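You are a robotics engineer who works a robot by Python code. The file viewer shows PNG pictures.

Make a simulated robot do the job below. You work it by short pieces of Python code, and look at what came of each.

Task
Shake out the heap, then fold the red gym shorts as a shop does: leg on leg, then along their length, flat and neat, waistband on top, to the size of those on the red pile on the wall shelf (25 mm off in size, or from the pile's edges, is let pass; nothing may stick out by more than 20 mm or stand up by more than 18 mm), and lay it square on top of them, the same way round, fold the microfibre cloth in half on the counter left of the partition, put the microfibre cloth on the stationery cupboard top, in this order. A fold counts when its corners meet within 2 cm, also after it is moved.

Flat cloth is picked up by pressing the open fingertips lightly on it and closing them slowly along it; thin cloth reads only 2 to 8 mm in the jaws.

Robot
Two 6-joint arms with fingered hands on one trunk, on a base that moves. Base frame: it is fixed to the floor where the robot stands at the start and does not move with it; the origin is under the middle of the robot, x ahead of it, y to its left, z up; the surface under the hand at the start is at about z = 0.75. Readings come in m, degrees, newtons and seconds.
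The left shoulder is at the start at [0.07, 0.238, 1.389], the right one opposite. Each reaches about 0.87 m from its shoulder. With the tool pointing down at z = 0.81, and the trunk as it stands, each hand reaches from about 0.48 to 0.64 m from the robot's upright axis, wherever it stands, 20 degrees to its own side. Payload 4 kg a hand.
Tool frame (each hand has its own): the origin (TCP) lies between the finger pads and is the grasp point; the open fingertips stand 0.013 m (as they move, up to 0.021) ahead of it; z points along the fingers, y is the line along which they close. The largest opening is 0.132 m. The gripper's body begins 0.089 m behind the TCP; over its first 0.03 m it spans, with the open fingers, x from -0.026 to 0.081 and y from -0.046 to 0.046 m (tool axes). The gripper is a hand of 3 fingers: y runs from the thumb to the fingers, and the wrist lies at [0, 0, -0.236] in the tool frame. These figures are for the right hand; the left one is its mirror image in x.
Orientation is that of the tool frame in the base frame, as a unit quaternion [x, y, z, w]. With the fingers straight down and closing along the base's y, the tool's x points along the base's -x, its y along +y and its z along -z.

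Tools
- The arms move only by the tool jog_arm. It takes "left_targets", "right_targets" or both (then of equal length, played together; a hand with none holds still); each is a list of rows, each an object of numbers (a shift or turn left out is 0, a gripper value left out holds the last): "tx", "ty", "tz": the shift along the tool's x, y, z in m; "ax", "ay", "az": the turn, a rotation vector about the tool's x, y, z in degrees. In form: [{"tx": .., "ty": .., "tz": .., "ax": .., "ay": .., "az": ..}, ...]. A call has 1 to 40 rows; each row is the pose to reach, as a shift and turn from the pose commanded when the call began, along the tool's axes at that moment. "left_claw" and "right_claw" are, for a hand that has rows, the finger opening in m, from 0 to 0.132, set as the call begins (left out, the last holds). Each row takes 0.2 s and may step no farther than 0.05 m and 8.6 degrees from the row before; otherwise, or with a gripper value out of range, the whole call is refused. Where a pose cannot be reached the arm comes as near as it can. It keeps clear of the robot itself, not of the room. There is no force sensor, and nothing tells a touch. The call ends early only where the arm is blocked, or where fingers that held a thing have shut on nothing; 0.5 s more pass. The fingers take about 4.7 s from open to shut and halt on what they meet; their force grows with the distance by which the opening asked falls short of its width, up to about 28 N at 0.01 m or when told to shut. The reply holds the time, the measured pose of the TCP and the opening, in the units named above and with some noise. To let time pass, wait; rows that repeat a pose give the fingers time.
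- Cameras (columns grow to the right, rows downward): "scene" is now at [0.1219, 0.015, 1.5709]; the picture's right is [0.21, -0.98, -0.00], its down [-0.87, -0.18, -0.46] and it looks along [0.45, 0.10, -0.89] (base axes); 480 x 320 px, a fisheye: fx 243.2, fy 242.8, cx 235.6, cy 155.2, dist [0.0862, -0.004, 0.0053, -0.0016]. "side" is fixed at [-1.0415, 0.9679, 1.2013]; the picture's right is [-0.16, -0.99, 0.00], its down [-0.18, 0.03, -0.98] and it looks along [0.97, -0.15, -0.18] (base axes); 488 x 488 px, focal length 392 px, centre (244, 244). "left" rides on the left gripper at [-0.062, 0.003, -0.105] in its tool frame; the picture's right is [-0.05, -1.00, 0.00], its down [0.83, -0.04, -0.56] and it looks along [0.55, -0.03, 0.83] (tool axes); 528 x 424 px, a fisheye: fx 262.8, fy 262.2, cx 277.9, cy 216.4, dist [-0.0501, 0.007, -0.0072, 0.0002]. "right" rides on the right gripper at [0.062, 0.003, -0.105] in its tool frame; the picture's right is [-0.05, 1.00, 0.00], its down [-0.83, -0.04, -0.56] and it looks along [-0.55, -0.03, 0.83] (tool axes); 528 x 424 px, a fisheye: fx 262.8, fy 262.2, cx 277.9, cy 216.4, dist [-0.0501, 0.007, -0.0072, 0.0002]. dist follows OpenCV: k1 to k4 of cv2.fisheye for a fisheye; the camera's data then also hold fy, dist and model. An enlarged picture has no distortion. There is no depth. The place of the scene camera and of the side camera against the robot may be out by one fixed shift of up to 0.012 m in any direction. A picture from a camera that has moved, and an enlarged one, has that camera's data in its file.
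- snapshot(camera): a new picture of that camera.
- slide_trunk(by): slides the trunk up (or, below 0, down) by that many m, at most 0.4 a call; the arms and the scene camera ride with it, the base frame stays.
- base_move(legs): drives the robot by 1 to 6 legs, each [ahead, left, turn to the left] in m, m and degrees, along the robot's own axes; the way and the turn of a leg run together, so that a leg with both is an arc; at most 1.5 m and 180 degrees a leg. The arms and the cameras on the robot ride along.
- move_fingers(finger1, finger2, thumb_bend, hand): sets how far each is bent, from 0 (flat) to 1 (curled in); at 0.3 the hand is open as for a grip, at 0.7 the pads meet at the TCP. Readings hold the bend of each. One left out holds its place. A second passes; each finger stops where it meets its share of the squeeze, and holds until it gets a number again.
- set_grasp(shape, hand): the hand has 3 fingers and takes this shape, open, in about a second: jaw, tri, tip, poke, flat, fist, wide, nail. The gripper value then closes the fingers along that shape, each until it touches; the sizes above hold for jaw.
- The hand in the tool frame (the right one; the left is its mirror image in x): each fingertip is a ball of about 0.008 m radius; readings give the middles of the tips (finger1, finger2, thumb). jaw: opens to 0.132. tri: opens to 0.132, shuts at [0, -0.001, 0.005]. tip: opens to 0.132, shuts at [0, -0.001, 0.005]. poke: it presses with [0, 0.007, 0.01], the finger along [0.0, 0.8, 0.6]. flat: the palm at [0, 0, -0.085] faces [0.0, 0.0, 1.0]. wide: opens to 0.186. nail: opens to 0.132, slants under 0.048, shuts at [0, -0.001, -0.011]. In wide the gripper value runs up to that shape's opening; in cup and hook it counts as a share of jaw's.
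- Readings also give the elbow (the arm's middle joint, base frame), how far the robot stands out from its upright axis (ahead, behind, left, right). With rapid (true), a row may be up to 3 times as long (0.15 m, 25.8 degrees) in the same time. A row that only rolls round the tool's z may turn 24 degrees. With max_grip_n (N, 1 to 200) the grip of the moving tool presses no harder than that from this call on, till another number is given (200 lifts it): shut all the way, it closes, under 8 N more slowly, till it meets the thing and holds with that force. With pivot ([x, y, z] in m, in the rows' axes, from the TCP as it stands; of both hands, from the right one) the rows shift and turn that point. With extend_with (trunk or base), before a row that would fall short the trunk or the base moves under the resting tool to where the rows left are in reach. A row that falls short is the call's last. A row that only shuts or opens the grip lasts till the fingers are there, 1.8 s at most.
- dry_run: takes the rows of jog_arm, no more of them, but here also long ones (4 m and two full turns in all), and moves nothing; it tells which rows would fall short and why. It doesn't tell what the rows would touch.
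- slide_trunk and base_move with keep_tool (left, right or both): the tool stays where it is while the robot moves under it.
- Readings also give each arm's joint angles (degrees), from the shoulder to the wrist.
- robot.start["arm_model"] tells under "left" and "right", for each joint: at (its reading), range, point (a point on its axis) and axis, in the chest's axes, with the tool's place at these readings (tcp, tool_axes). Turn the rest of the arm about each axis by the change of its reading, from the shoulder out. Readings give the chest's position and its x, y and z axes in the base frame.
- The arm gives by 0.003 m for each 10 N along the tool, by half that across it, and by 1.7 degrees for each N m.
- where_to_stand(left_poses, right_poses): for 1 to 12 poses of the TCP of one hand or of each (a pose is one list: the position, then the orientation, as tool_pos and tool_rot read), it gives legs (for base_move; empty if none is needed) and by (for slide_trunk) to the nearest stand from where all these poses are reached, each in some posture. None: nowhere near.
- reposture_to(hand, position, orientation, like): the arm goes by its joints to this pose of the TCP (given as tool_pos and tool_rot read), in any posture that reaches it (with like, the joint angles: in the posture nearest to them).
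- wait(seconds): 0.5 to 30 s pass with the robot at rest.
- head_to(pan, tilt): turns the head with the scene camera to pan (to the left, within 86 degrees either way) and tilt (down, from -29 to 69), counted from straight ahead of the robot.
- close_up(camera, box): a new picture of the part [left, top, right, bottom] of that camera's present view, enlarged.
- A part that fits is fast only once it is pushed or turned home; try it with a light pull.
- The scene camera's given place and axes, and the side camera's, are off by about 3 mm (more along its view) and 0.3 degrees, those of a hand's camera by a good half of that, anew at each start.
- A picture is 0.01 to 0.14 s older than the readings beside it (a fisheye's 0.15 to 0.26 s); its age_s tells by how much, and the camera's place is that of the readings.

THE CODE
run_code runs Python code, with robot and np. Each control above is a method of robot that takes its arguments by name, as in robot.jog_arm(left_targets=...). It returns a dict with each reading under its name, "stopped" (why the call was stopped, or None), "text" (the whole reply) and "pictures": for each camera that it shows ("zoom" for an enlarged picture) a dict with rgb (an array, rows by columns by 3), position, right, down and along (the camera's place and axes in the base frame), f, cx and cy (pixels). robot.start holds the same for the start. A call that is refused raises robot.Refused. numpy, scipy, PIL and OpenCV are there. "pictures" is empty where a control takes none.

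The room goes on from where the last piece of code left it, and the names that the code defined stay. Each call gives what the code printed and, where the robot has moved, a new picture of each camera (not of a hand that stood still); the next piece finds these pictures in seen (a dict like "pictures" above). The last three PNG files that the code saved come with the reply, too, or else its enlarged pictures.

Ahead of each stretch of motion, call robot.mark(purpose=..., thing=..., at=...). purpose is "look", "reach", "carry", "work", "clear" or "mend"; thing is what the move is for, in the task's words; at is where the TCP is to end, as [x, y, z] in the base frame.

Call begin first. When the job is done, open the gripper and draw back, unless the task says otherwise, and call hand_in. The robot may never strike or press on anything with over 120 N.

Request:
begin()

```text
The code runs in /workdir/runs/start0.
time: 0.0
left_tool_pos: [0.4248, 0.4603, 1.0707]
left_tool_rot: [0.0, 1.0, 0.0, -0.001]
left_width: 0.1319
left_shape: jaw
left_bend: [0.3, 0.3, 0.3]
left_fingertips: [[-0.0121, 0.0734, 0.0047], [0.0123, 0.0746, 0.0047], [0.0003, -0.0742, 0.0034]]
left_joint angles: [-32.7, 118.9, 0.0, 107.6, 106.9, -50.4, 110.0]
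left_elbow: [0.179, 0.518, 1.503]
right_tool_pos: [0.4107, -0.361, 1.031]
right_tool_rot: [0.0, 1.0, 0.0, -0.001]
right_width: 0.1319
right_shape: jaw
right_bend: [0.3, 0.3, 0.3]
right_fingertips: [[0.0112, 0.0738, 0.0044], [-0.011, 0.074, 0.0056], [0.0, -0.0749, 0.0041]]
right_joint angles: [-45.5, 141.6, 0.0, 117.8, -70.6, 27.4, 128.8]
right_elbow: [0.27, -0.437, 1.544]
trunk travel left (down, up): [-0.834, 0.106]
robot x, y, heading: [0.0009, -0.0, 0.2]
stands out: [0.51, 0.24, 0.59, 0.51]
chest position: [0.0033, 0.0005, 1.3885]
chest axes: [[1.0, 0.0, -0.0024], [0.0, 1.0, -0.0004], [0.0024, 0.0004, 1.0]]
head pan, tilt: [12.0, 62.2]
at 0 s; pictures: scene, right, left, side
```

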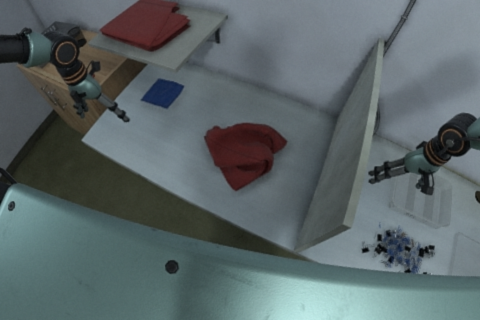

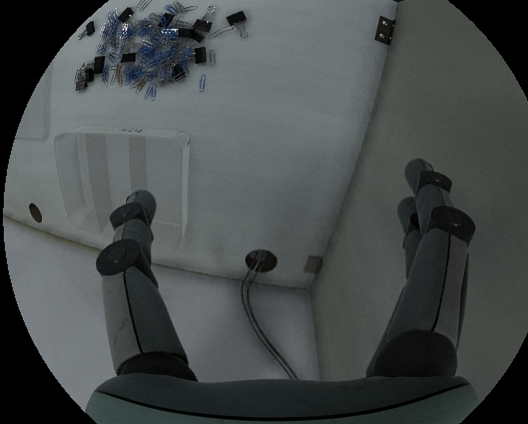

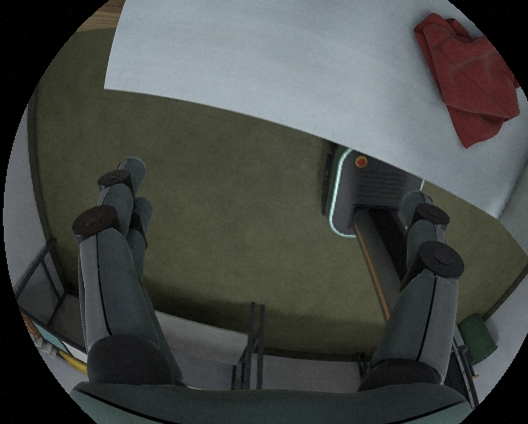

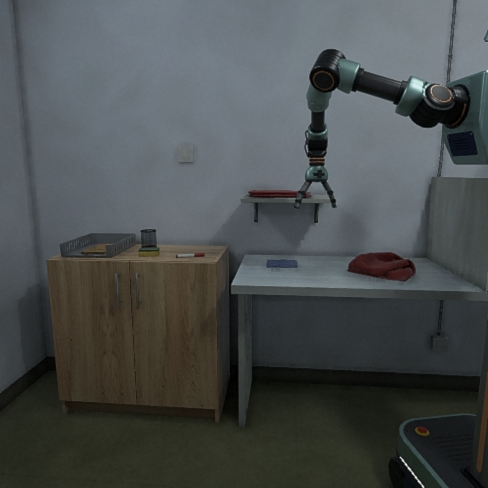

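```python
import json
print(robot.start.keys())
for k,v in robot.start['pictures'].items():
    print(k,{a:(b if a!='rgb' else b.shape) for a,b in v.items()})
print(robot.start['arm_model'])
print(robot.start['text'])
from PIL import Image
z1=robot.close_up(camera='scene',box=[80,0,240,120])
z2=robot.close_up(camera='scene',box=[180,100,310,200])
z3=robot.close_up(camera='side',box=[220,160,440,320])
for i,z in enumerate([z1,z2,z3]):
    p=z['pictures']['zoom']; print({a:(b if a!='rgb' else b.shape) for a,b in p.items()})
```

```text
dict_keys(['stopped', 'text', 'time', 'left_tool_pos', 'left_tool_rot', 'left_width', 'left_shape', 'left_bend', 'left_fingertips', 'left_joint angles', 'left_elbow', 'right_tool_pos', 'right_tool_rot', 'right_width', 'right_shape', 'right_bend', 'right_fingertips', 'right_joint angles', 'right_elbow', 'trunk travel left (down, up)', 'robot x, y, heading', 'stands out', 'chest position', 'chest axes', 'head pan, tilt', 'pictures', 'arm_model'])
scene {'position': array([0.1219, 0.015 , 1.5709]), 'right': array([ 2.076e-01, -9.782e-01, -1.000e-04]), 'down': array([-0.8662, -0.1837, -0.4648]), 'along': array([ 0.4546,  0.0966, -0.8854]), 'f': 243.2, 'cx': 235.6, 'cy': 155.2, 'fy': 242.8, 'dist': array([ 0.0862, -0.004 ,  0.0053, -0.0016]), 'model': 'fisheye', 'age_s': 0.181, 'rgb': (320, 480, 3)}
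right {'position': array([ 0.3489, -0.3576,  1.1366]), 'right': array([ 5.100e-02,  9.987e-01, -1.000e-04]), 'down': array([ 0.8306, -0.0424,  0.5552]), 'along': array([ 0.5545, -0.0284, -0.8317]), 'f': 262.8, 'cx': 277.9, 'cy': 216.4, 'fy': 262.2, 'dist': array([-0.0501,  0.007 , -0.0072,  0.0002]), 'model': 'fisheye', 'age_s': 0.19, 'rgb': (424, 528, 3)}
left {'position': array([0.4867, 0.4629, 1.1755]), 'right': array([ 0.0518, -0.9987,  0.0014]), 'down': array([-0.8305, -0.0422,  0.5553]), 'along': array([-0.5545, -0.0299, -0.8316]), 'f': 262.8, 'cx': 277.9, 'cy': 216.4, 'fy': 262.2, 'dist': array([-0.0501,  0.007 , -0.0072,  0.0002]), 'model': 'fisheye', 'age_s': 0.199, 'rgb': (424, 528, 3)}
side {'position': array([-1.0415,  0.9679,  1.2013]), 'right': array([-0.1559, -0.9878,  0.    ]), 'down': array([-0.1769,  0.0279, -0.9838]), 'along': array([ 0.9718, -0.1534, -0.1791]), 'f': 391.8, 'cx': 244.0, 'cy': 244.0, 'age_s': 0.023, 'rgb': (488, 488, 3)}
{'left': {'at': [-32.69, 118.86, 0.0, 107.57, 106.92, -50.35, 110.03], 'range': [[-66.0, 170.0], [-23.0, 147.0], [0.0, 0.0], [2.0, 144.0], [-164.0, 164.0], [-115.0, 115.0], [-172.0, 172.0]], 'point': [[0.0667, 0.1674, 0.0007], [0.0667, 0.2372, 0.0007], [0.0917, 0.3214, 0.0398], [0.1752, 0.5179, 0.1151], [0.2634, 0.5162, 0.0577], [0.4189, 0.4595, -0.0787], [0.4191, 0.4595, -0.1337]], 'axis': [[0.0, -1.0, -0.0004], [0.8429, 0.0002, -0.538], [0.0, 0.0, 0.0], [-0.4712, 0.4829, -0.7381], [-0.7252, 0.2642, 0.6359], [-0.3432, -0.9393, -0.0012], [-0.0031, -0.0001, 1.0]], 'slides': [False, False, False, False, False, False, False], 'tcp': [0.4197, 0.4595, -0.3151], 'tool_axes': [[-1.0, 0.0008, -0.0031], [0.0008, 1.0, 0.0001], [0.0031, 0.0001, -1.0]]}, 'right': {'at': [-45.46, 141.63, 0.0, 117.83, -70.55, 27.41, 128.84], 'range':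 [[-66.0, 170.0], [-23.0, 147.0], [0.0, 0.0], [2.0, 144.0], [-164.0, 164.0], [-115.0, 115.0], [-172.0, 172.0]], 'point': [[0.0667, -0.1684, 0.0005], [0.0667, -0.2382, 0.0005], [0.1203, -0.2979, 0.0535], [0.2665, -0.4372, 0.1559], [0.3275, -0.4243, 0.0711], [0.405, -0.3621, -0.119], [0.4052, -0.362, -0.174]], 'axis': [[0.0, -1.0, -0.0004], [-0.7031, -0.0003, 0.7111], [0.0, 0.0, 0.0], [0.4414, 0.7839, 0.4367], [0.3614, 0.2901, -0.8861], [-0.6275, 0.7786, -0.001], [0.0033, 0.0014, -1.0]], 'slides': [False, False, False, False, False, False, False], 'tcp': [0.4058, -0.3618, -0.3554], 'tool_axes': [[-1.0, -0.0005, -0.0033], [-0.0005, 1.0, 0.0014], [0.0033, 0.0014, -1.0]]}}
time: 0.0
left_tool_pos: [0.4248, 0.4603, 1.0707]
left_tool_rot: [0.0, 1.0, 0.0, -0.001]
left_width: 0.1319
left_shape: jaw
left_bend: [0.3, 0.3, 0.3]
left_fingertips: [[-0.0121, 0.0734, 0.0047], [0.0123, 0.0746, 0.0047], [0.0003, -0.0742, 0.0034]]
left_joint angles: [-32.7, 118.9, 0.0, 107.6, 106.9, -50.4, 110.0]
left_elbow: [0.179, 0.518, 1.503]
right_tool_pos: [0.4107, -0.361, 1.031]
right_tool_rot: [0.0, 1.0, 0.0, -0.001]
right_width: 0.1319
right_shape: jaw
right_bend: [0.3, 0.3, 0.3]
right_fingertips: [[0.0112, 0.0738, 0.0044], [-0.011, 0.074, 0.0056], [0.0, -0.0749, 0.0041]]
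right_joint angles: [-45.5, 141.6, 0.0, 117.8, -70.6, 27.4, 128.8]
right_elbow: [0.27, -0.437, 1.544]
trunk travel left (down, up): [-0.834, 0.106]
robot x, y, heading: [0.0009, -0.0, 0.2]
stands out: [0.51, 0.24, 0.59, 0.51]
chest position: [0.0033, 0.0005, 1.3885]
chest axes: [[1.0, 0.0, -0.0024], [0.0, 1.0, -0.0004], [0.0024, 0.0004, 1.0]]
head pan, tilt: [12.0, 62.2]
{'position': array([0.1219, 0.015 , 1.5709]), 'right': array([ 2.076e-01, -9.782e-01, -1.000e-04]), 'down': array([-0.8662, -0.1837, -0.4648]), 'along': array([ 0.4546,  0.0966, -0.8854]), 'f': 579.7, 'cx': 468.0, 'cy': 516.1, 'age_s': 0.181, 'rgb': (480, 480, 3)}
{'position': array([0.1219, 0.015 , 1.5709]), 'right': array([ 2.076e-01, -9.782e-01, -1.000e-04]), 'down': array([-0.8662, -0.1837, -0.4648]), 'along': array([ 0.4546,  0.0966, -0.8854]), 'f': 869.6, 'cx': 203.9, 'cy': 259.4, 'age_s': 0.181, 'rgb': (480, 480, 3)}
{'position': array([-1.0415,  0.9679,  1.2013]), 'right': array([-0.1559, -0.9878,  0.    ]), 'down': array([-0.1769,  0.0279, -0.9838]), 'along': array([ 0.9718, -0.1534, -0.1791]), 'f': 869.1, 'cx': 53.2, 'cy': 252.9, 'age_s': 0.023, 'rgb': (488, 488, 3)}
at 0 s; pictures: 002_zoom.png, 003_zoom.png, 004_zoom.png
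```

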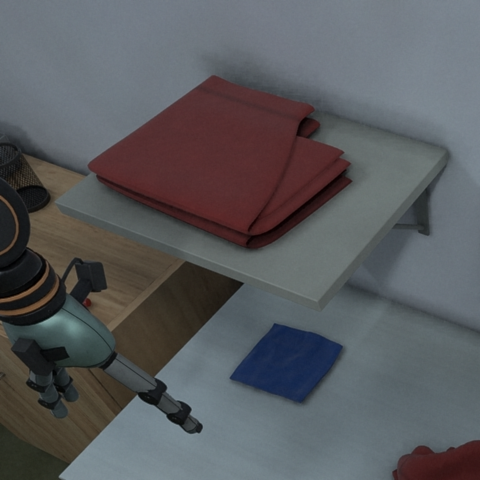

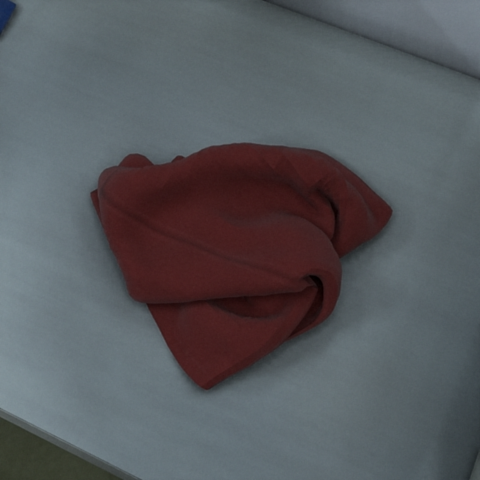

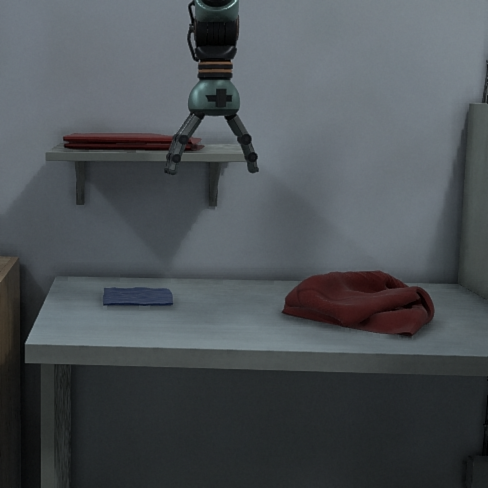

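```python
import cv2
from scipy.spatial.transform import Rotation as Rot
np.set_printoptions(precision=4,suppress=True,linewidth=160)
def ray(p,u,v):
    x=(u-p['cx'])/p['f']; y=(v-p['cy'])/p.get('fy',p['f'])
    if p.get('model')=='fisheye':
        td=np.hypot(x,y); k=p['dist']; t=td
        for _ in range(20):
            f=t*(1+k[0]*t**2+k[1]*t**4+k[2]*t**6+k[3]*t**8)-td
            t-=f/(1+3*k[0]*t**2+5*k[1]*t**4+7*k[2]*t**6+9*k[3]*t**8)
        s=np.sin(t)/td if td>1e-9 else 1
        d=np.array([x*s,y*s,np.cos(t)])
    else: d=np.array([x,y,1.])
    d=d[0]*np.array(p['right'])+d[1]*np.array(p['down'])+d[2]*np.array(p['along'])
    return np.array(p['position']),d/np.linalg.norm(d)
def onz(p,u,v,z):
    o,d=ray(p,u,v); return o+d*(z-o[2])/d[2]
def proj(p,P):
    P=np.asarray(P,float); q=P-p['position']
    x=q@p['right']; y=q@p['down']; z=q@p['along']
    if p.get('model')=='fisheye':
        r=np.hypot(x,y); t=np.arctan2(r,z); k=p['dist']
        td=t*(1+k[0]*t**2+k[1]*t**4+k[2]*t**6+k[3]*t**8)
        s=td/np.maximum(r,1e-9)
        return np.stack([p['cx']+p['f']*x*s,p['cy']+p.get('fy',p['f'])*y*s],-1)
    return np.stack([p['cx']+p['f']*x/z,p['cy']+p.get('fy',p['f'])*y/z],-1)
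def tri(*obs):
    A=np.zeros((3,3));b=np.zeros(3);rs=[]
    for p,u,v in obs:
        o,d=ray(p,u,v);M=np.eye(3)-np.outer(d,d);A+=M;b+=M@o;rs.append((o,M))
    X=np.linalg.solve(A,b)
    return X,[round(float(np.linalg.norm(M@(X-o))),4) for o,M in rs]
Z1,Z2,Z3=[z['pictures']['zoom'] for z in (z1,z2,z3)]
S0=robot.start['pictures']
print('counter FL', tri((Z1,60,477),(Z3,25,345)), tri((S0['scene'],82,140),(Z3,25,345),(S0['left'],104,88)))
print('counter BL', tri((Z1,243,283),(Z3,55,277)))
print('shelf FL', tri((Z1,56,202),(Z3,46,152)))
print('cloth', tri((Z1,230,378),(Z3,103,304)),tri((Z1,303,403),(Z3,173,304)),tri((Z1,343,346),(Z3,170,289)),tri((Z1,274,323),(Z3,104,288)))
for n,u,v in [('FL',82,140),('FR part',296,251),('BL',147,65),('edge',200,207)]:
    print(n,onz(S0['scene'],u,v,0.75))
for u,v in [(104,88),(300,130),(495,218)]: print(onz(S0['left'],u,v,0.75))
```

```text
counter FL (array([0.4739, 0.7802, 0.7525]), [0.0007, 0.0007]) (array([0.475 , 0.7808, 0.7533]), [0.0018, 0.0005, 0.0021])
counter BL (array([0.95  , 0.6471, 0.7734]), [0.0033, 0.0033])
shelf FL (array([0.7209, 0.7034, 1.0843]), [0.0022, 0.0022])
cloth (array([0.7235, 0.5815, 0.7619]), [0.0004, 0.0004]) (array([0.6973, 0.4343, 0.7621]), [0.0012, 0.0012]) (array([0.8349, 0.4023, 0.765 ]), [0.0016, 0.0016]) (array([0.8643, 0.5494, 0.7653]), [0.0005, 0.0005])
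FL [0.4771 0.7818 0.75  ]
FR part [ 0.2343 -0.1652  0.75  ]
BL [0.9645 0.6623 0.75  ]
edge [0.3182 0.1834 0.75  ]
[0.4741 0.7857 0.75  ]
[0.3771 0.4199 0.75  ]
[ 0.228  -0.1469  0.75  ]
at 0 s; pictures: none, as the robot has not moved
```

```python
TH=np.radians(-14.45)
U=np.array([np.cos(TH),np.sin(TH),0]);V=np.array([-np.sin(TH),np.cos(TH),0]);W=np.array([0,0,1.])
RT=np.stack([U,V,W],1)
def T(P): return np.asarray(P)@RT      # base->table
def B(P): return np.asarray(P)@RT.T    # table->base
def gam(img,g=0.6,gain=1.0): return (np.clip((img/255.)**g*gain,0,1)*255).astype(np.uint8)
def ortho(p,z,u0,u1,v0,v1,res=0.001,grid=0.05,g=0.65,name=None):
    us=np.arange(u1,u0,-res);vs=np.arange(v1,v0,-res)
    UU,VV=np.meshgrid(us,vs,indexing='ij')
    P=B(np.stack([UU,VV,np.full_like(UU,z)],-1))
    m=proj(p,P).astype(np.float32)
    im=cv2.remap(np.ascontiguousarray(p['rgb']),m[...,0],m[...,1],cv2.INTER_CUBIC)
    im=gam(im,g).copy()
    if grid:
        ov=im.copy()
        for u in np.arange(np.ceil(u0/grid)*grid,u1,grid):
            r=int(round((u1-u)/res));cv2.line(ov,(0,r),(im.shape[1],r),(255,255,0),1)
        for v in np.arange(np.ceil(v0/grid)*grid,v1,grid):
            c=int(round((v1-v)/res));cv2.line(ov,(c,0),(c,im.shape[0]),(255,255,0),1)
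        im=cv2.addWeighted(im,0.8,ov,0.2,0)
        for u in np.arange(np.ceil(u0/grid)*grid,u1,grid):
            r=int(round((u1-u)/res));cv2.putText(im,'%.2f'%u,(0,r-2),0,0.35,(255,255,0),1)
        for v in np.arange(np.ceil(v0/grid)*grid,v1,grid):
            c=int(round((v1-v)/res));cv2.putText(im,'%.2f'%v,(c+1,10),0,0.35,(255,255,0),1)
    if name: Image.fromarray(im).save(name)
    return im
def zoom(cam,box): return robot.close_up(camera=cam,box=box)['pictures']['zoom']
def save(p,name,g=0.6,s=2):
    im=gam(p['rgb'],g); im=cv2.resize(im,None,fx=s,fy=s,interpolation=cv2.INTER_CUBIC); Image.fromarray(im).save(name)
ortho(S0['scene'],0.75,0.15,0.9,-0.25,0.95,res=0.0013,name='a.png')
ZP=zoom('scene',[95,0,195,60]); save(ZP,'b.png')
ZPs=zoom('side',[236,160,330,230]); save(ZPs,'c.png')
```

```text
at 0 s; pictures: a.png, b.png, c.png
```

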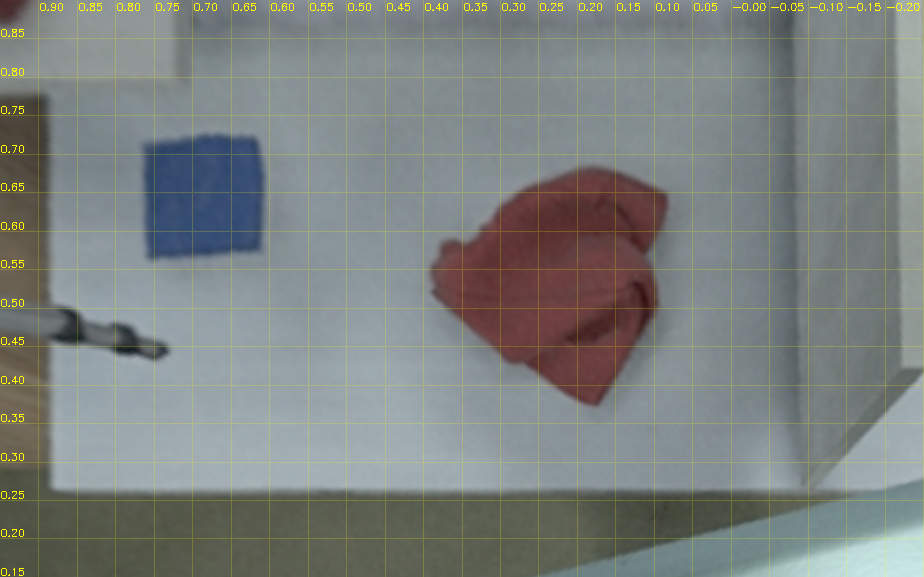

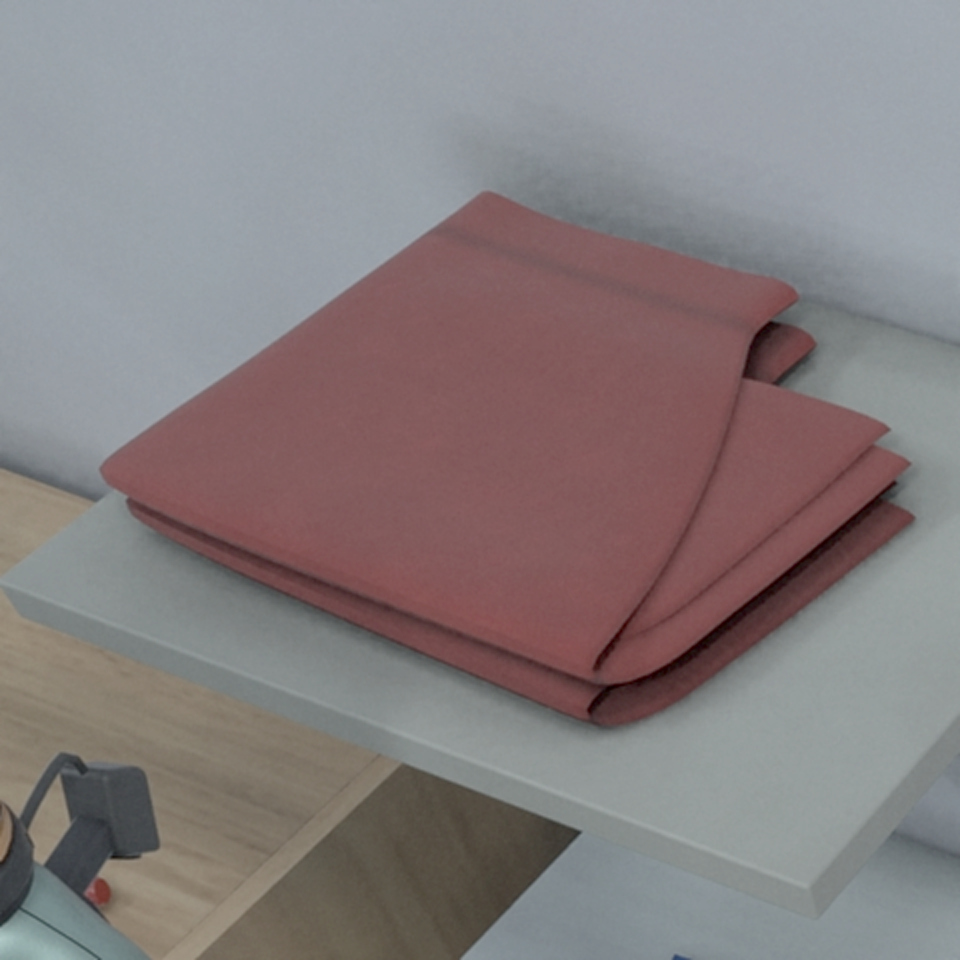

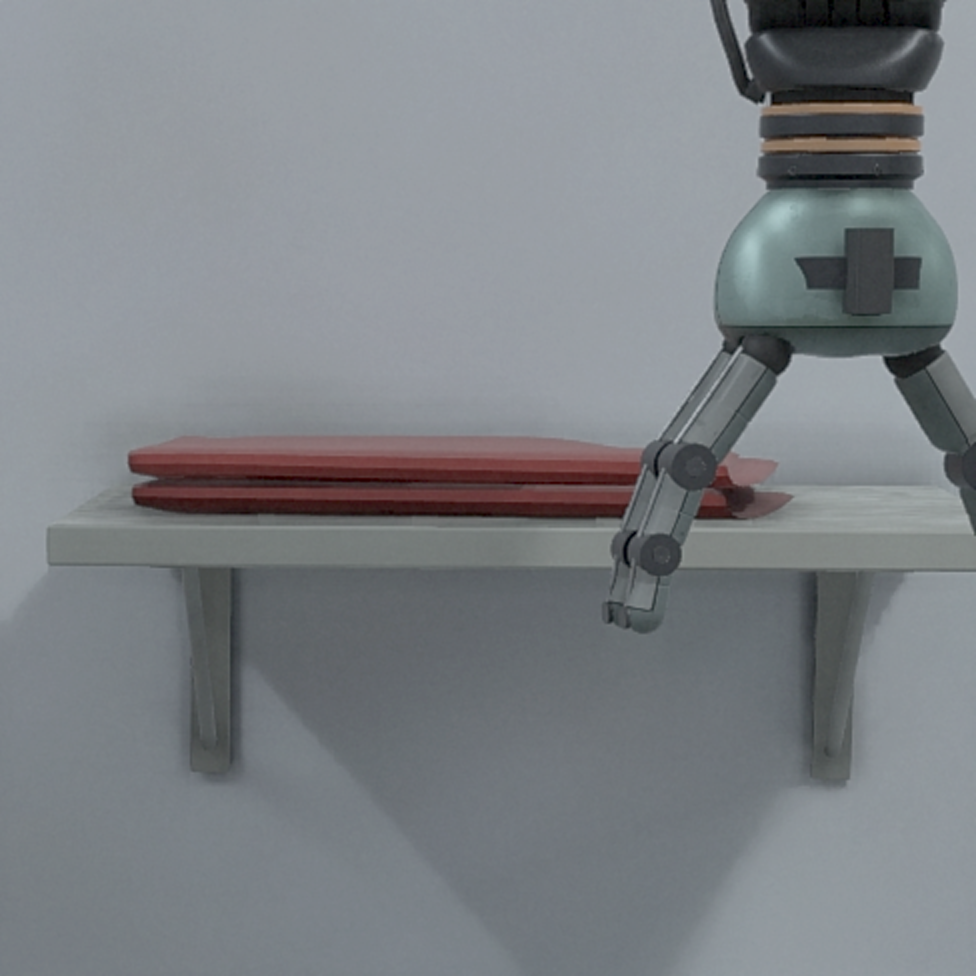

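```python
def t2(*obs):
    X,r=tri(*obs); return T(X),r
print('shelf FL top',t2((ZP,0/2,583/2),(ZPs,48/2,527/2)))
print('pile FL top',t2((ZP,102/2,468/2),(ZPs,130/2,455/2)))
print('pile FL low',t2((ZP,126/2,503/2),(ZPs,133/2,492/2)))
print('pile BL top',t2((ZP,487/2,191/2),(ZPs,180/2,438/2)))
print('hem top',t2((ZP,910/2,463/2),(ZPs,778/2,462/2)))
print('hem low',t2((ZP,915/2,517/2),(ZPs,794/2,495/2)))
print('shelf FR',t2((Z1,319,303),(Z3,247,153)))
print('shelf FR',T(onz(Z1,319,303,1.08)),'BR',T(onz(Z1,448,149,1.08)),'FL',T(onz(Z1,56,202,1.08)))
ortho(ZP,1.11,0.48,0.85,0.42,0.92,res=0.0005,name='a.png')
ZH=zoom('scene',[195,108,295,200]); save(ZH,'b.png',g=0.5)
ZHs=zoom('side',[340,230,425,300]); save(ZHs,'c.png',g=0.5)
```

```text
shelf FL top (array([0.5217, 0.8618, 1.0836]), [0.0018, 0.0018])
pile FL top (array([0.5743, 0.8306, 1.1128]), [0.0013, 0.0013])
pile FL low (array([0.5754, 0.8296, 1.0968]), [0.0008, 0.0008])
pile BL top (array([0.8296, 0.827 , 1.1098]), [0.0007, 0.0007])
hem top (array([0.7417, 0.5327, 1.1036]), [0.0005, 0.0005])
hem low (array([0.7293, 0.5256, 1.0886]), [0.0005, 0.0005])
shelf FR (array([0.5258, 0.4529, 1.0814]), [0.0073, 0.0073])
shelf FR [0.5219 0.4448 1.08  ] BR [0.8642 0.4498 1.08  ] FL [0.5245 0.864  1.08  ]
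at 0 s; pictures: a.png, b.png, c.png
```

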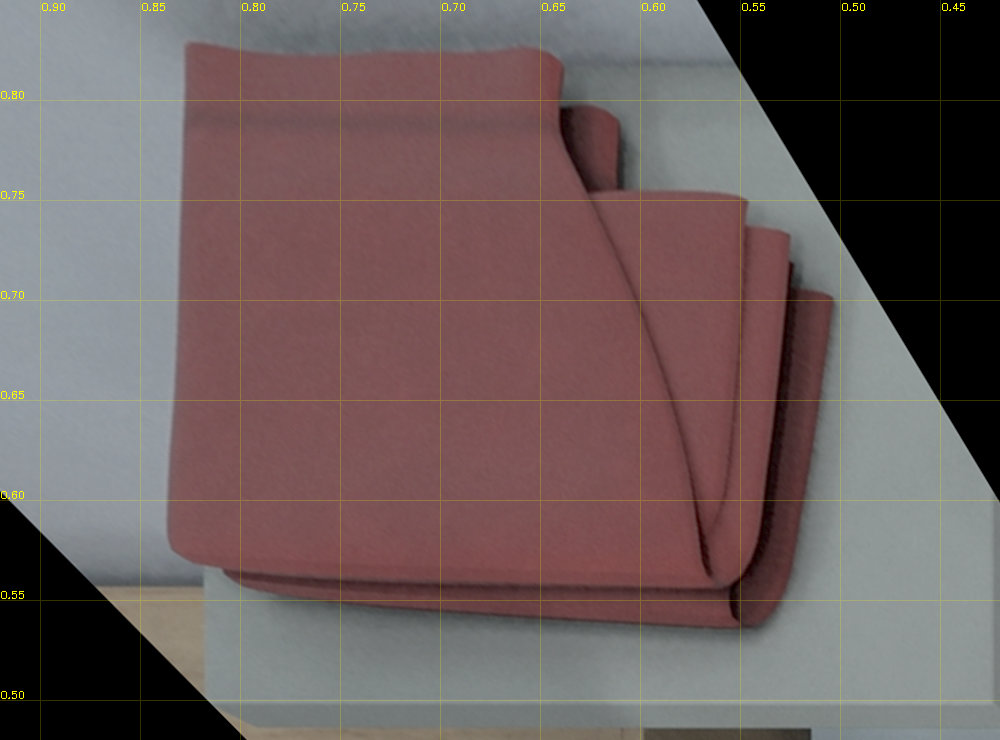

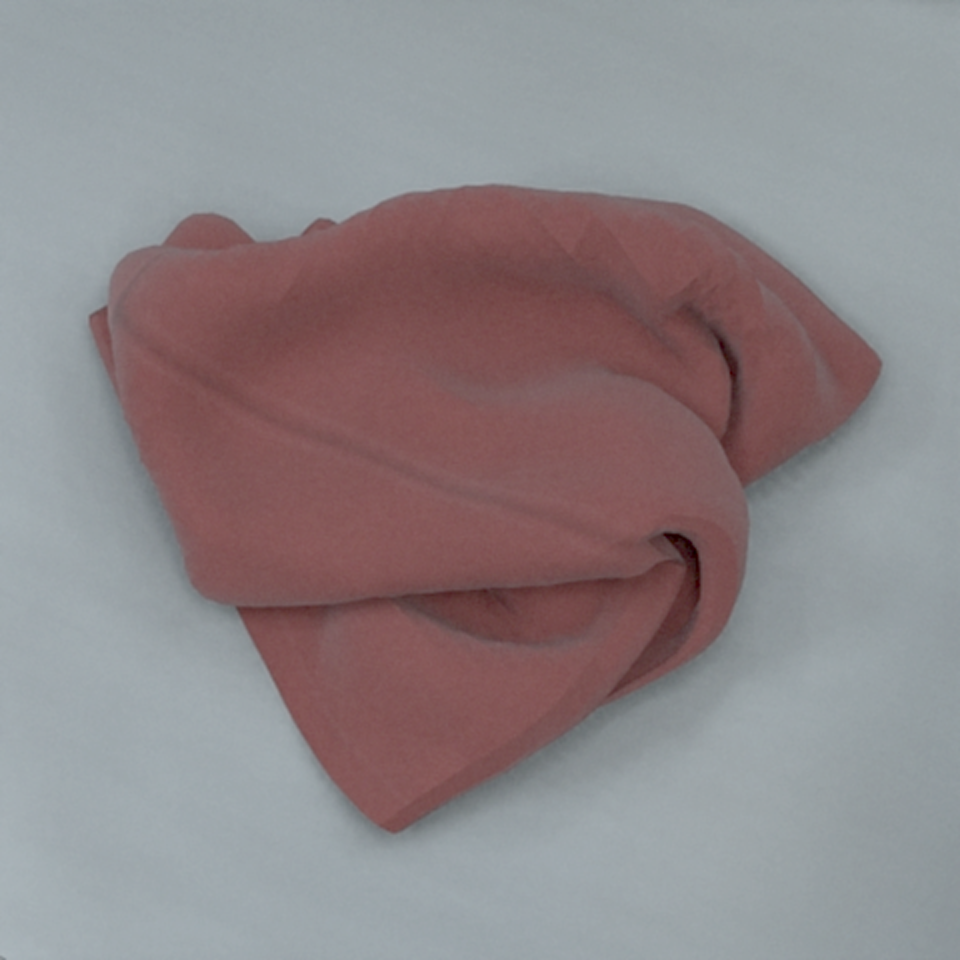

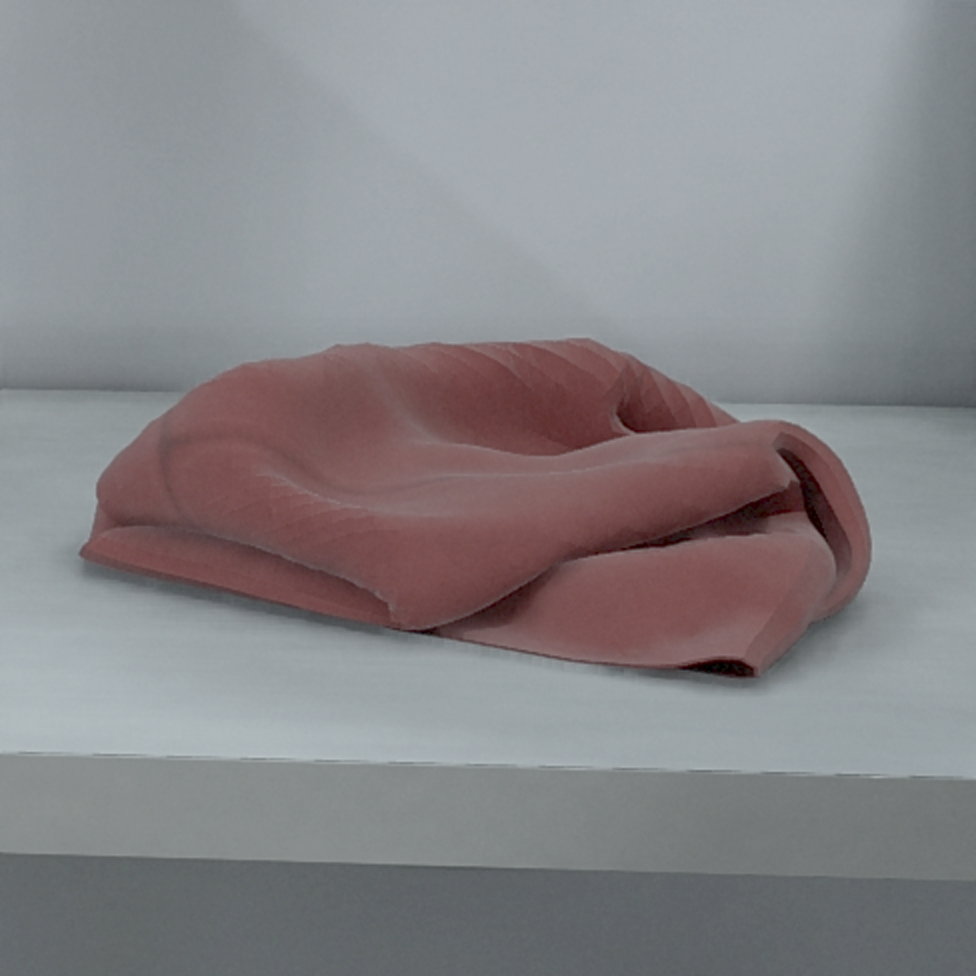

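```python
AM=robot.start['arm_model']
IDX=[0,1,3,4,5,6]
def rodr(a,t):
    K=np.array([[0,-a[2],a[1]],[a[2],0,-a[0]],[-a[1],a[0],0]]);return np.eye(3)+np.sin(t)*K+(1-np.cos(t))*K@K
MOD={}
for h in('left','right'):
    m=AM[h]; ax=np.array(m['axis'])[IDX]; ax/=np.linalg.norm(ax,axis=1)[:,None]
    MOD[h]=dict(at=np.array(m['at'])[IDX],rng=np.array(m['range'])[IDX],pt=np.array(m['point'])[IDX],ax=ax,tcp=np.array(m['tcp']),R=Rot.from_matrix(np.array(m['tool_axes']).T).as_matrix())
def fk(h,q):
    m=MOD[h];R=np.eye(3);t=np.zeros(3);pts=[];axs=[]
    for i in range(6):
        p=R@m['pt'][i]+t;a=R@m['ax'][i];pts.append(p);axs.append(a)
        Q=rodr(a,np.radians(q[i]-m['at'][i]));R=Q@R;t=Q@(t-p)+p
    return R@m['tcp']+t,R@m['R'],np.array(pts),np.array(axs)
def ik(h,p,R,q0,it=60,lim=True):
    q=np.array(q0,float);m=MOD[h]
    for _ in range(it):
        P,Rc,pts,axs=fk(h,q)
        e=np.r_[p-P,0.3*Rot.from_matrix(R@Rc.T).as_rotvec()]
        if np.linalg.norm(e)<2e-4:break
        J=np.vstack([np.cross(axs,P-pts).T,0.3*axs.T])
        dq=J.T@np.linalg.solve(J@J.T+1e-4*np.eye(6),e)
        dq*=min(1,0.4/np.abs(dq).max())
        q=q+np.degrees(dq)
        if lim:q=np.clip(q,m['rng'][:,0],m['rng'][:,1])
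    return q,np.linalg.norm(e)
def allik(h,p,R,n=30):
    rs=np.random.RandomState(0);out=[];m=MOD[h]
    for i in range(n):
        q,e=ik(h,p,R,rs.uniform(m['rng'][:,0],m['rng'][:,1]))
        if e<1e-3 and not any(np.abs(q-o).max()<3 for o in out): out.append(q)
    return out
for h in MOD:
    P,R,pts,axs=fk(h,MOD[h]['at']);print(h,P,pts)
    P,R,pts,axs=fk(h,np.zeros(6));print('zero',P,pts,axs,R)
print('partition top front',t2((S0['scene'],346,226),(S0['side'],487,178)))
print('partition top back',t2((S0['scene'],380,40),(S0['side'],431,178)))
for z in (1.15,1.2,1.25): print(z,T(onz(S0['scene'],344,224,z)),T(onz(S0['scene'],352,227,z)),T(onz(S0['scene'],379,40,z)))
save(S0['scene'],'a.png');save(S0['side'],'b.png')
```

```text
left [ 0.4197  0.4595 -0.3151] [[ 0.0667  0.1674  0.0007]
 [ 0.0667  0.2372  0.0007]
 [ 0.1752  0.5179  0.1151]
 [ 0.2634  0.5162  0.0577]
 [ 0.4189  0.4595 -0.0787]
 [ 0.4191  0.4595 -0.1337]]
zero [ 0.0689  0.2374 -0.8716] [[ 0.0667  0.1674  0.0007]
 [ 0.0667  0.2372  0.0007]
 [ 0.0975  0.2373 -0.3198]
 [ 0.0678  0.2374 -0.4208]
 [ 0.0683  0.2374 -0.6352]
 [ 0.0685  0.2374 -0.6902]] [[ 0.     -1.     -0.0004]
 [ 1.     -0.      0.0025]
 [ 0.     -1.     -0.0003]
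 [-0.0025 -0.0003  1.    ]
 [-0.0001 -1.     -0.0003]
 [-0.0025 -0.0003  1.    ]] [[ 0.0001  1.      0.0025]
 [ 1.     -0.0001  0.0003]
 [ 0.0003  0.0025 -1.    ]]
right [ 0.4058 -0.3618 -0.3554] [[ 0.0667 -0.1684  0.0005]
 [ 0.0667 -0.2382  0.0005]
 [ 0.2665 -0.4372  0.1559]
 [ 0.3275 -0.4243  0.0711]
 [ 0.405  -0.3621 -0.119 ]
 [ 0.4052 -0.362  -0.174 ]]
zero [ 0.0688 -0.238  -0.8719] [[ 0.0667 -0.1684  0.0005]
 [ 0.0667 -0.2382  0.0005]
 [ 0.0974 -0.2381 -0.32  ]
 [ 0.0677 -0.2381 -0.421 ]
 [ 0.0683 -0.238  -0.6355]
 [ 0.0684 -0.238  -0.6905]] [[ 0.     -1.     -0.0004]
 [-1.     -0.     -0.0024]
 [ 0.0001 -1.     -0.0003]
 [ 0.0024  0.0004 -1.    ]
 [ 0.0001 -1.     -0.0003]
 [ 0.0025  0.0003 -1.    ]] [[-0.0002  1.      0.0025]
 [ 1.      0.0002  0.0003]
 [ 0.0003  0.0025 -1.    ]]
partition top front (array([ 0.2637, -0.0752,  1.1843]), [0.0138, 0.0138])
partition top back (array([ 0.8532, -0.0783,  1.1742]), [0.0015, 0.0015])
1.15 [ 0.2733 -0.0953  1.15  ] [ 0.2741 -0.1117  1.15  ] [ 0.8941 -0.0836  1.15  ]
1.2 [ 0.2544 -0.0786  1.2   ] [ 0.2551 -0.0931  1.2   ] [ 0.8015 -0.0684  1.2   ]
1.25 [ 0.2355 -0.0619  1.25  ] [ 0.2361 -0.0745  1.25  ] [ 0.7089 -0.0531  1.25  ]
at 0 s; pictures: a.png, b.png
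```

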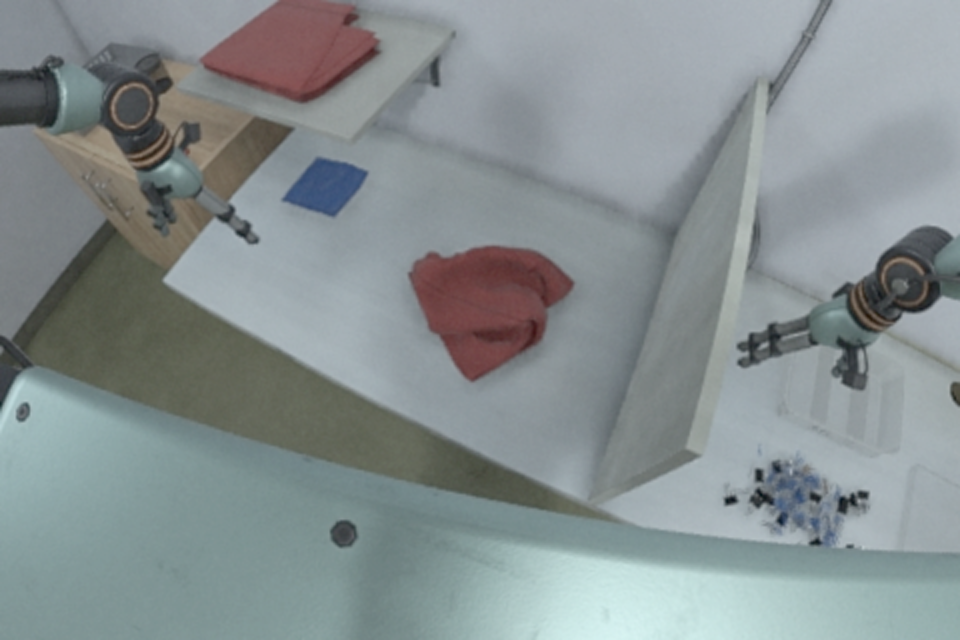

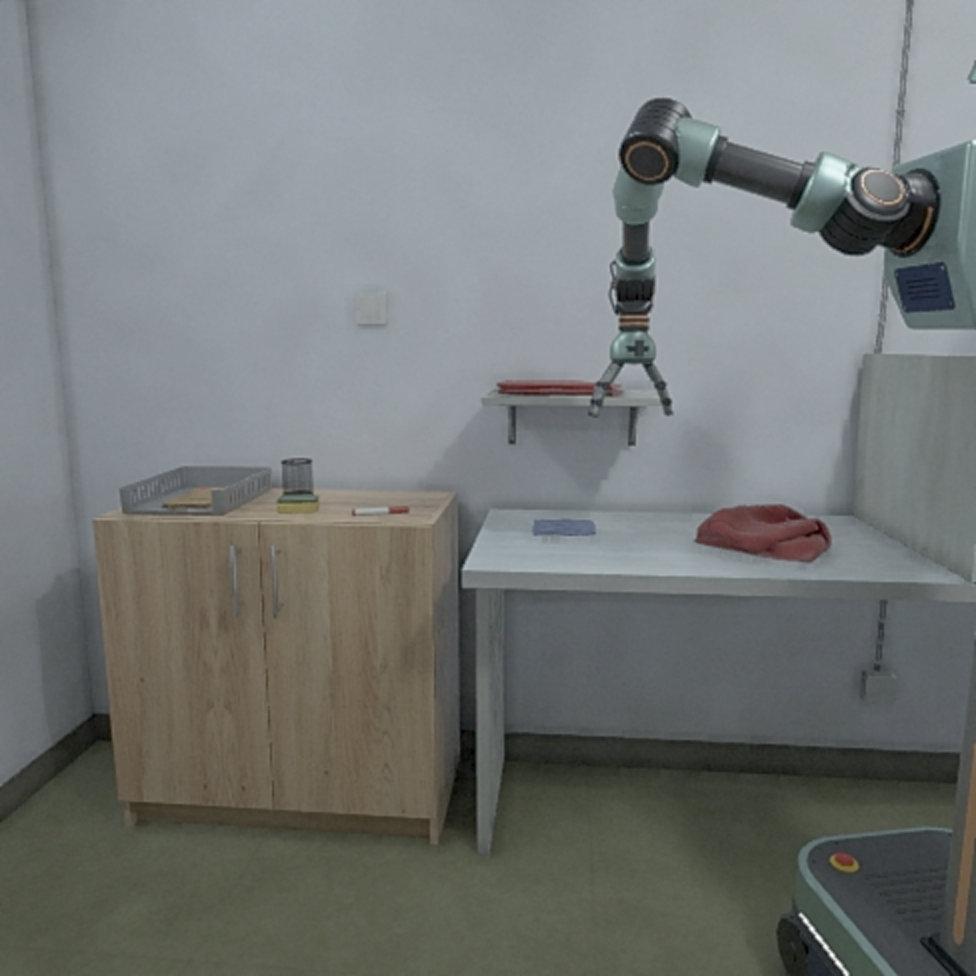

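```python
def enh(p,name,s=2,lo=None,hi=None):
    im=p['rgb'].astype(np.float32)
    red=(im[...,0]>1.35*im[...,1])&(im[...,0]>20)
    g=cv2.GaussianBlur(im[...,0]*0.6+im[...,1]*0.2+im[...,2]*0.2,(0,0),0.8)
    a,b=np.percentile(g[red],[0.5,99.8]) if lo is None else (lo,hi)
    o=np.clip((g-a)/(b-a),0,1)*255
    out=gam(p['rgb'],0.6).astype(np.float32)
    out[red]=np.stack([o,o*0.8,o*0.8],-1)[red]
    out=cv2.resize(out.astype(np.uint8),None,fx=s,fy=s,interpolation=cv2.INTER_CUBIC)
    Image.fromarray(out).save(name)
ZL=zoom('left',[400,0,528,160]); enh(ZL,'a.png')
enh(ZH,'b.png'); enh(ZHs,'c.png')
```

```text
at 0 s; pictures: a.png, b.png, c.png
```

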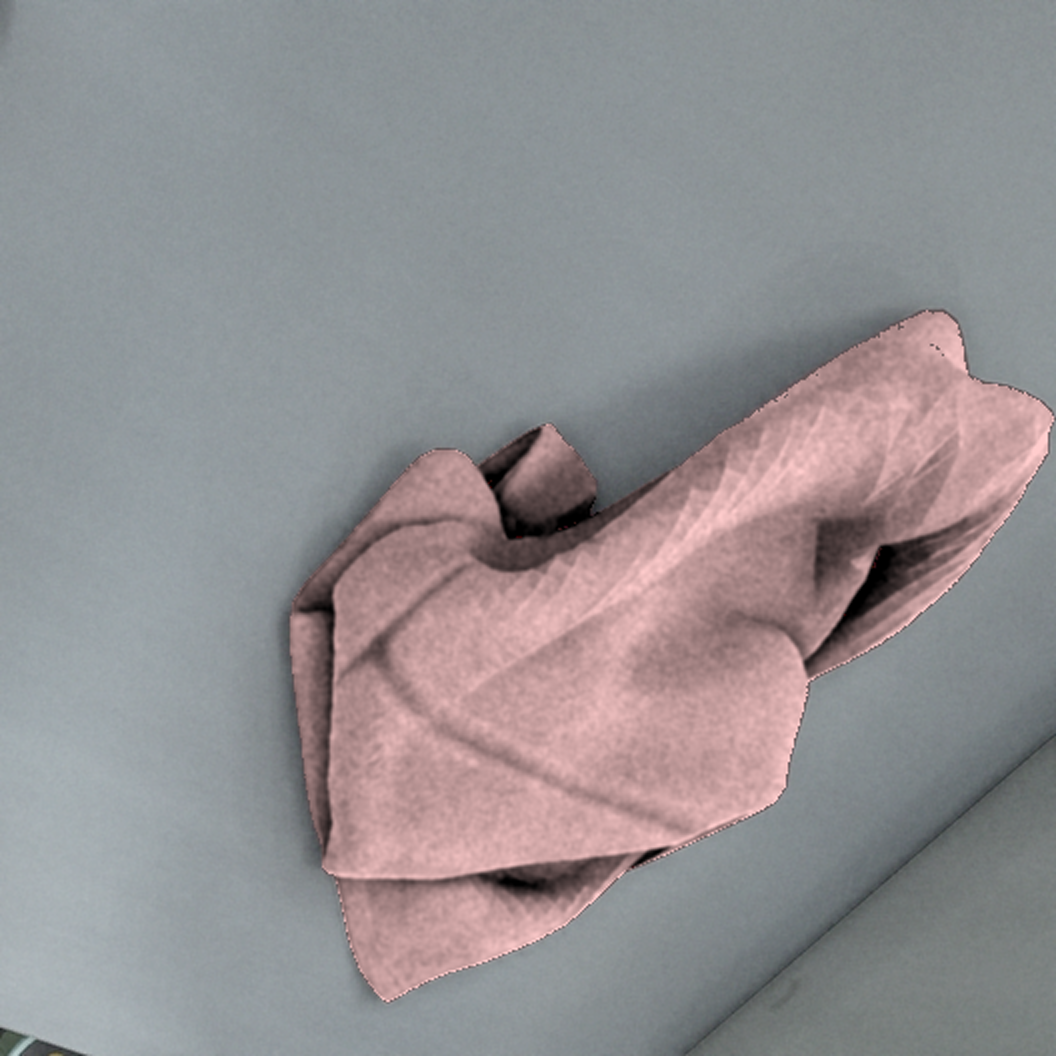

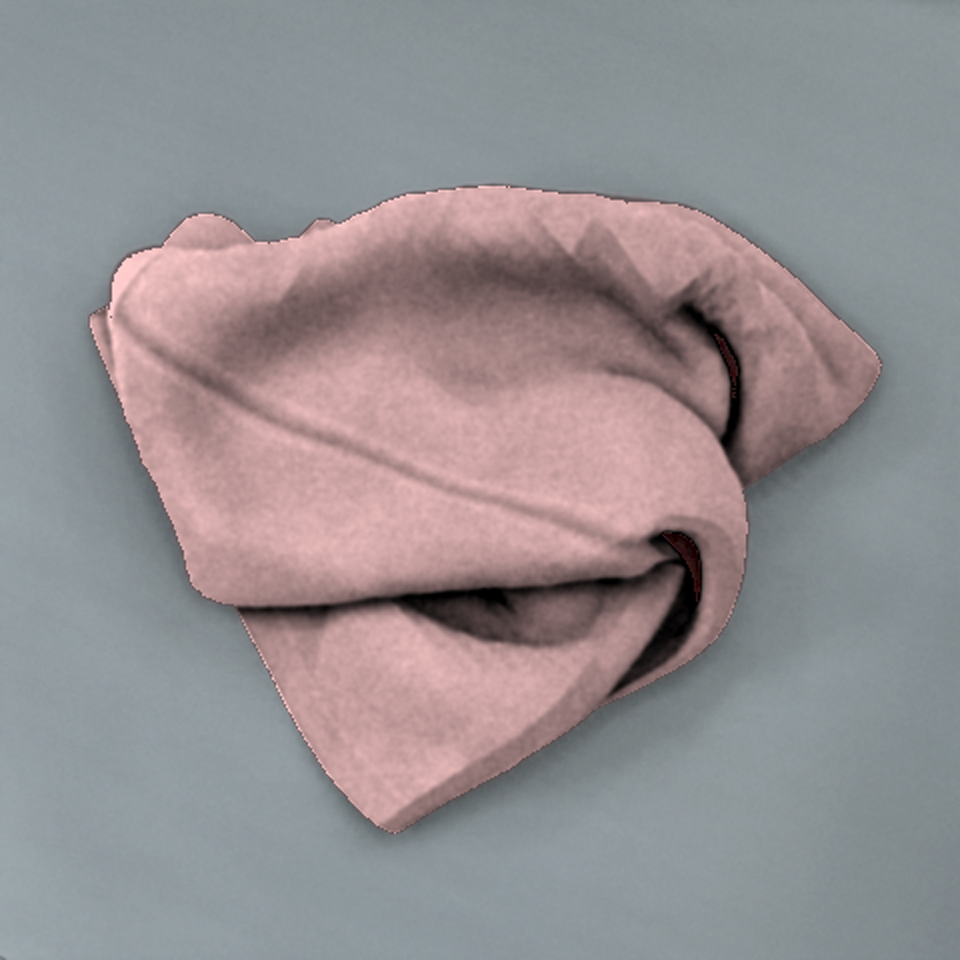

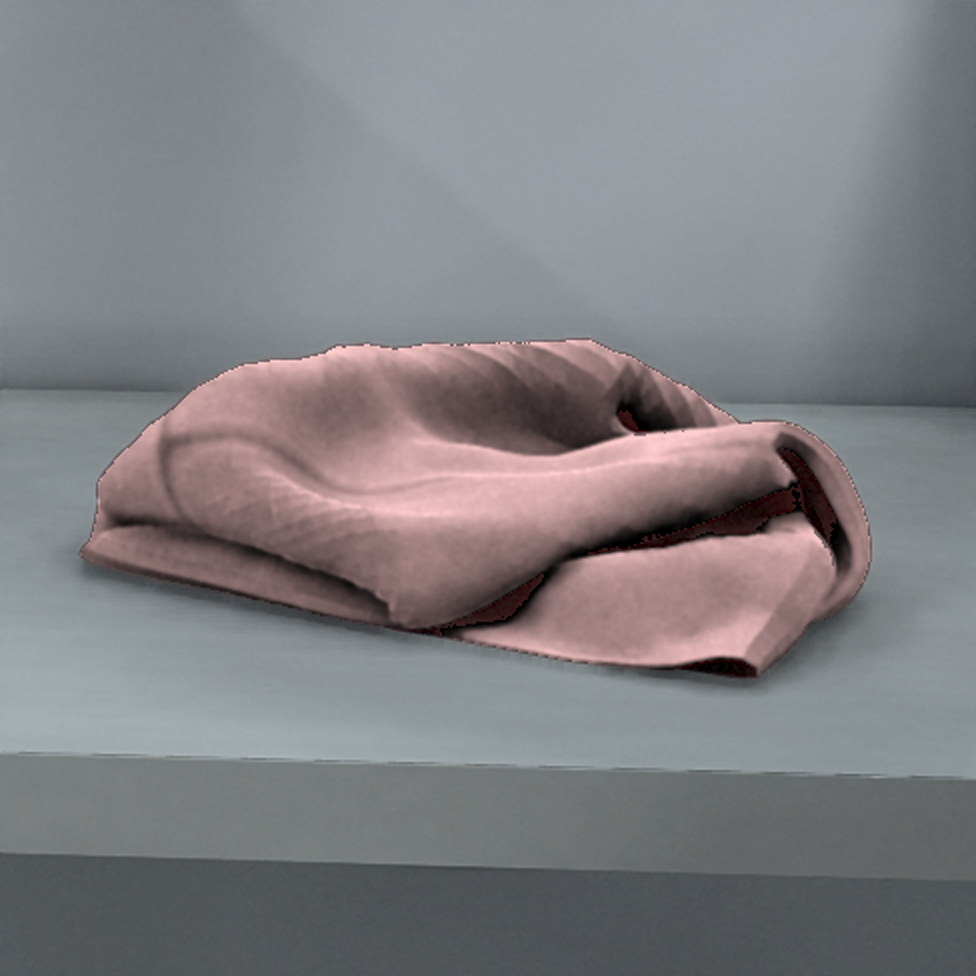

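```python
L0=S0['left']
save(L0,'a.png',g=0.5)
for n,u,v in [('wallbase',300,352),('wallbase2',420,350),('rack foot',257,305),('rack foot2',50,240),('bin',465,320),('bin2',490,350),('leftwall',33,150),('rightwall',525,260)]:
    print(n,T(onz(L0,u,v,0.0)))
for n,u,v in [('base rear-left',335,232),('base left',328,190),('base front-left',345,150),('base right',423,185)]:
    print(n,onz(L0,u,v,0.28))
print('estop',tri((L0,361,161),(S0['side'],422,430)))
for n,u,v in [('cupboard FR',432,523),('FL',95,520),('BR',457,492)]:
    print(n,T(onz(S0['side'],u/2,v/2,0.85)))
print(t2((S0['side'],457/2,492/2),(Z1,205,232)))
print(T(np.array([-1.0415,0.9679,1.2])))
```

```text
wallbase [-1.8632 -0.3561  0.    ]
wallbase2 [-1.773  -1.9483  0.    ]
rack foot [-1.1918  0.2445  0.    ]
rack foot2 [-1.217   2.1437  0.    ]
bin [-1.1331 -2.1932  0.    ]
bin2 [-2.2334 -4.7748  0.    ]
leftwall [-0.3698  2.1447  0.    ]
rightwall [-0.1347 -2.4142  0.    ]
base rear-left [-0.1796  0.178   0.28  ]
base left [0.0237 0.2417 0.28  ]
base front-left [0.1949 0.2003 0.28  ]
base right [ 0.0839 -0.1843  0.28  ]
estop (array([0.1476, 0.1168, 0.2597]), [0.0057, 0.0057])
cupboard FR [0.2691 0.9362 0.85  ]
FL [0.2305 1.6266 0.85  ]
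BR [0.6095 0.9316 0.85  ]
(array([0.8007, 0.9606, 0.8179]), [0.0049, 0.0049])
[-1.2501  0.6774  1.2   ]
at 0 s; pictures: a.png
```

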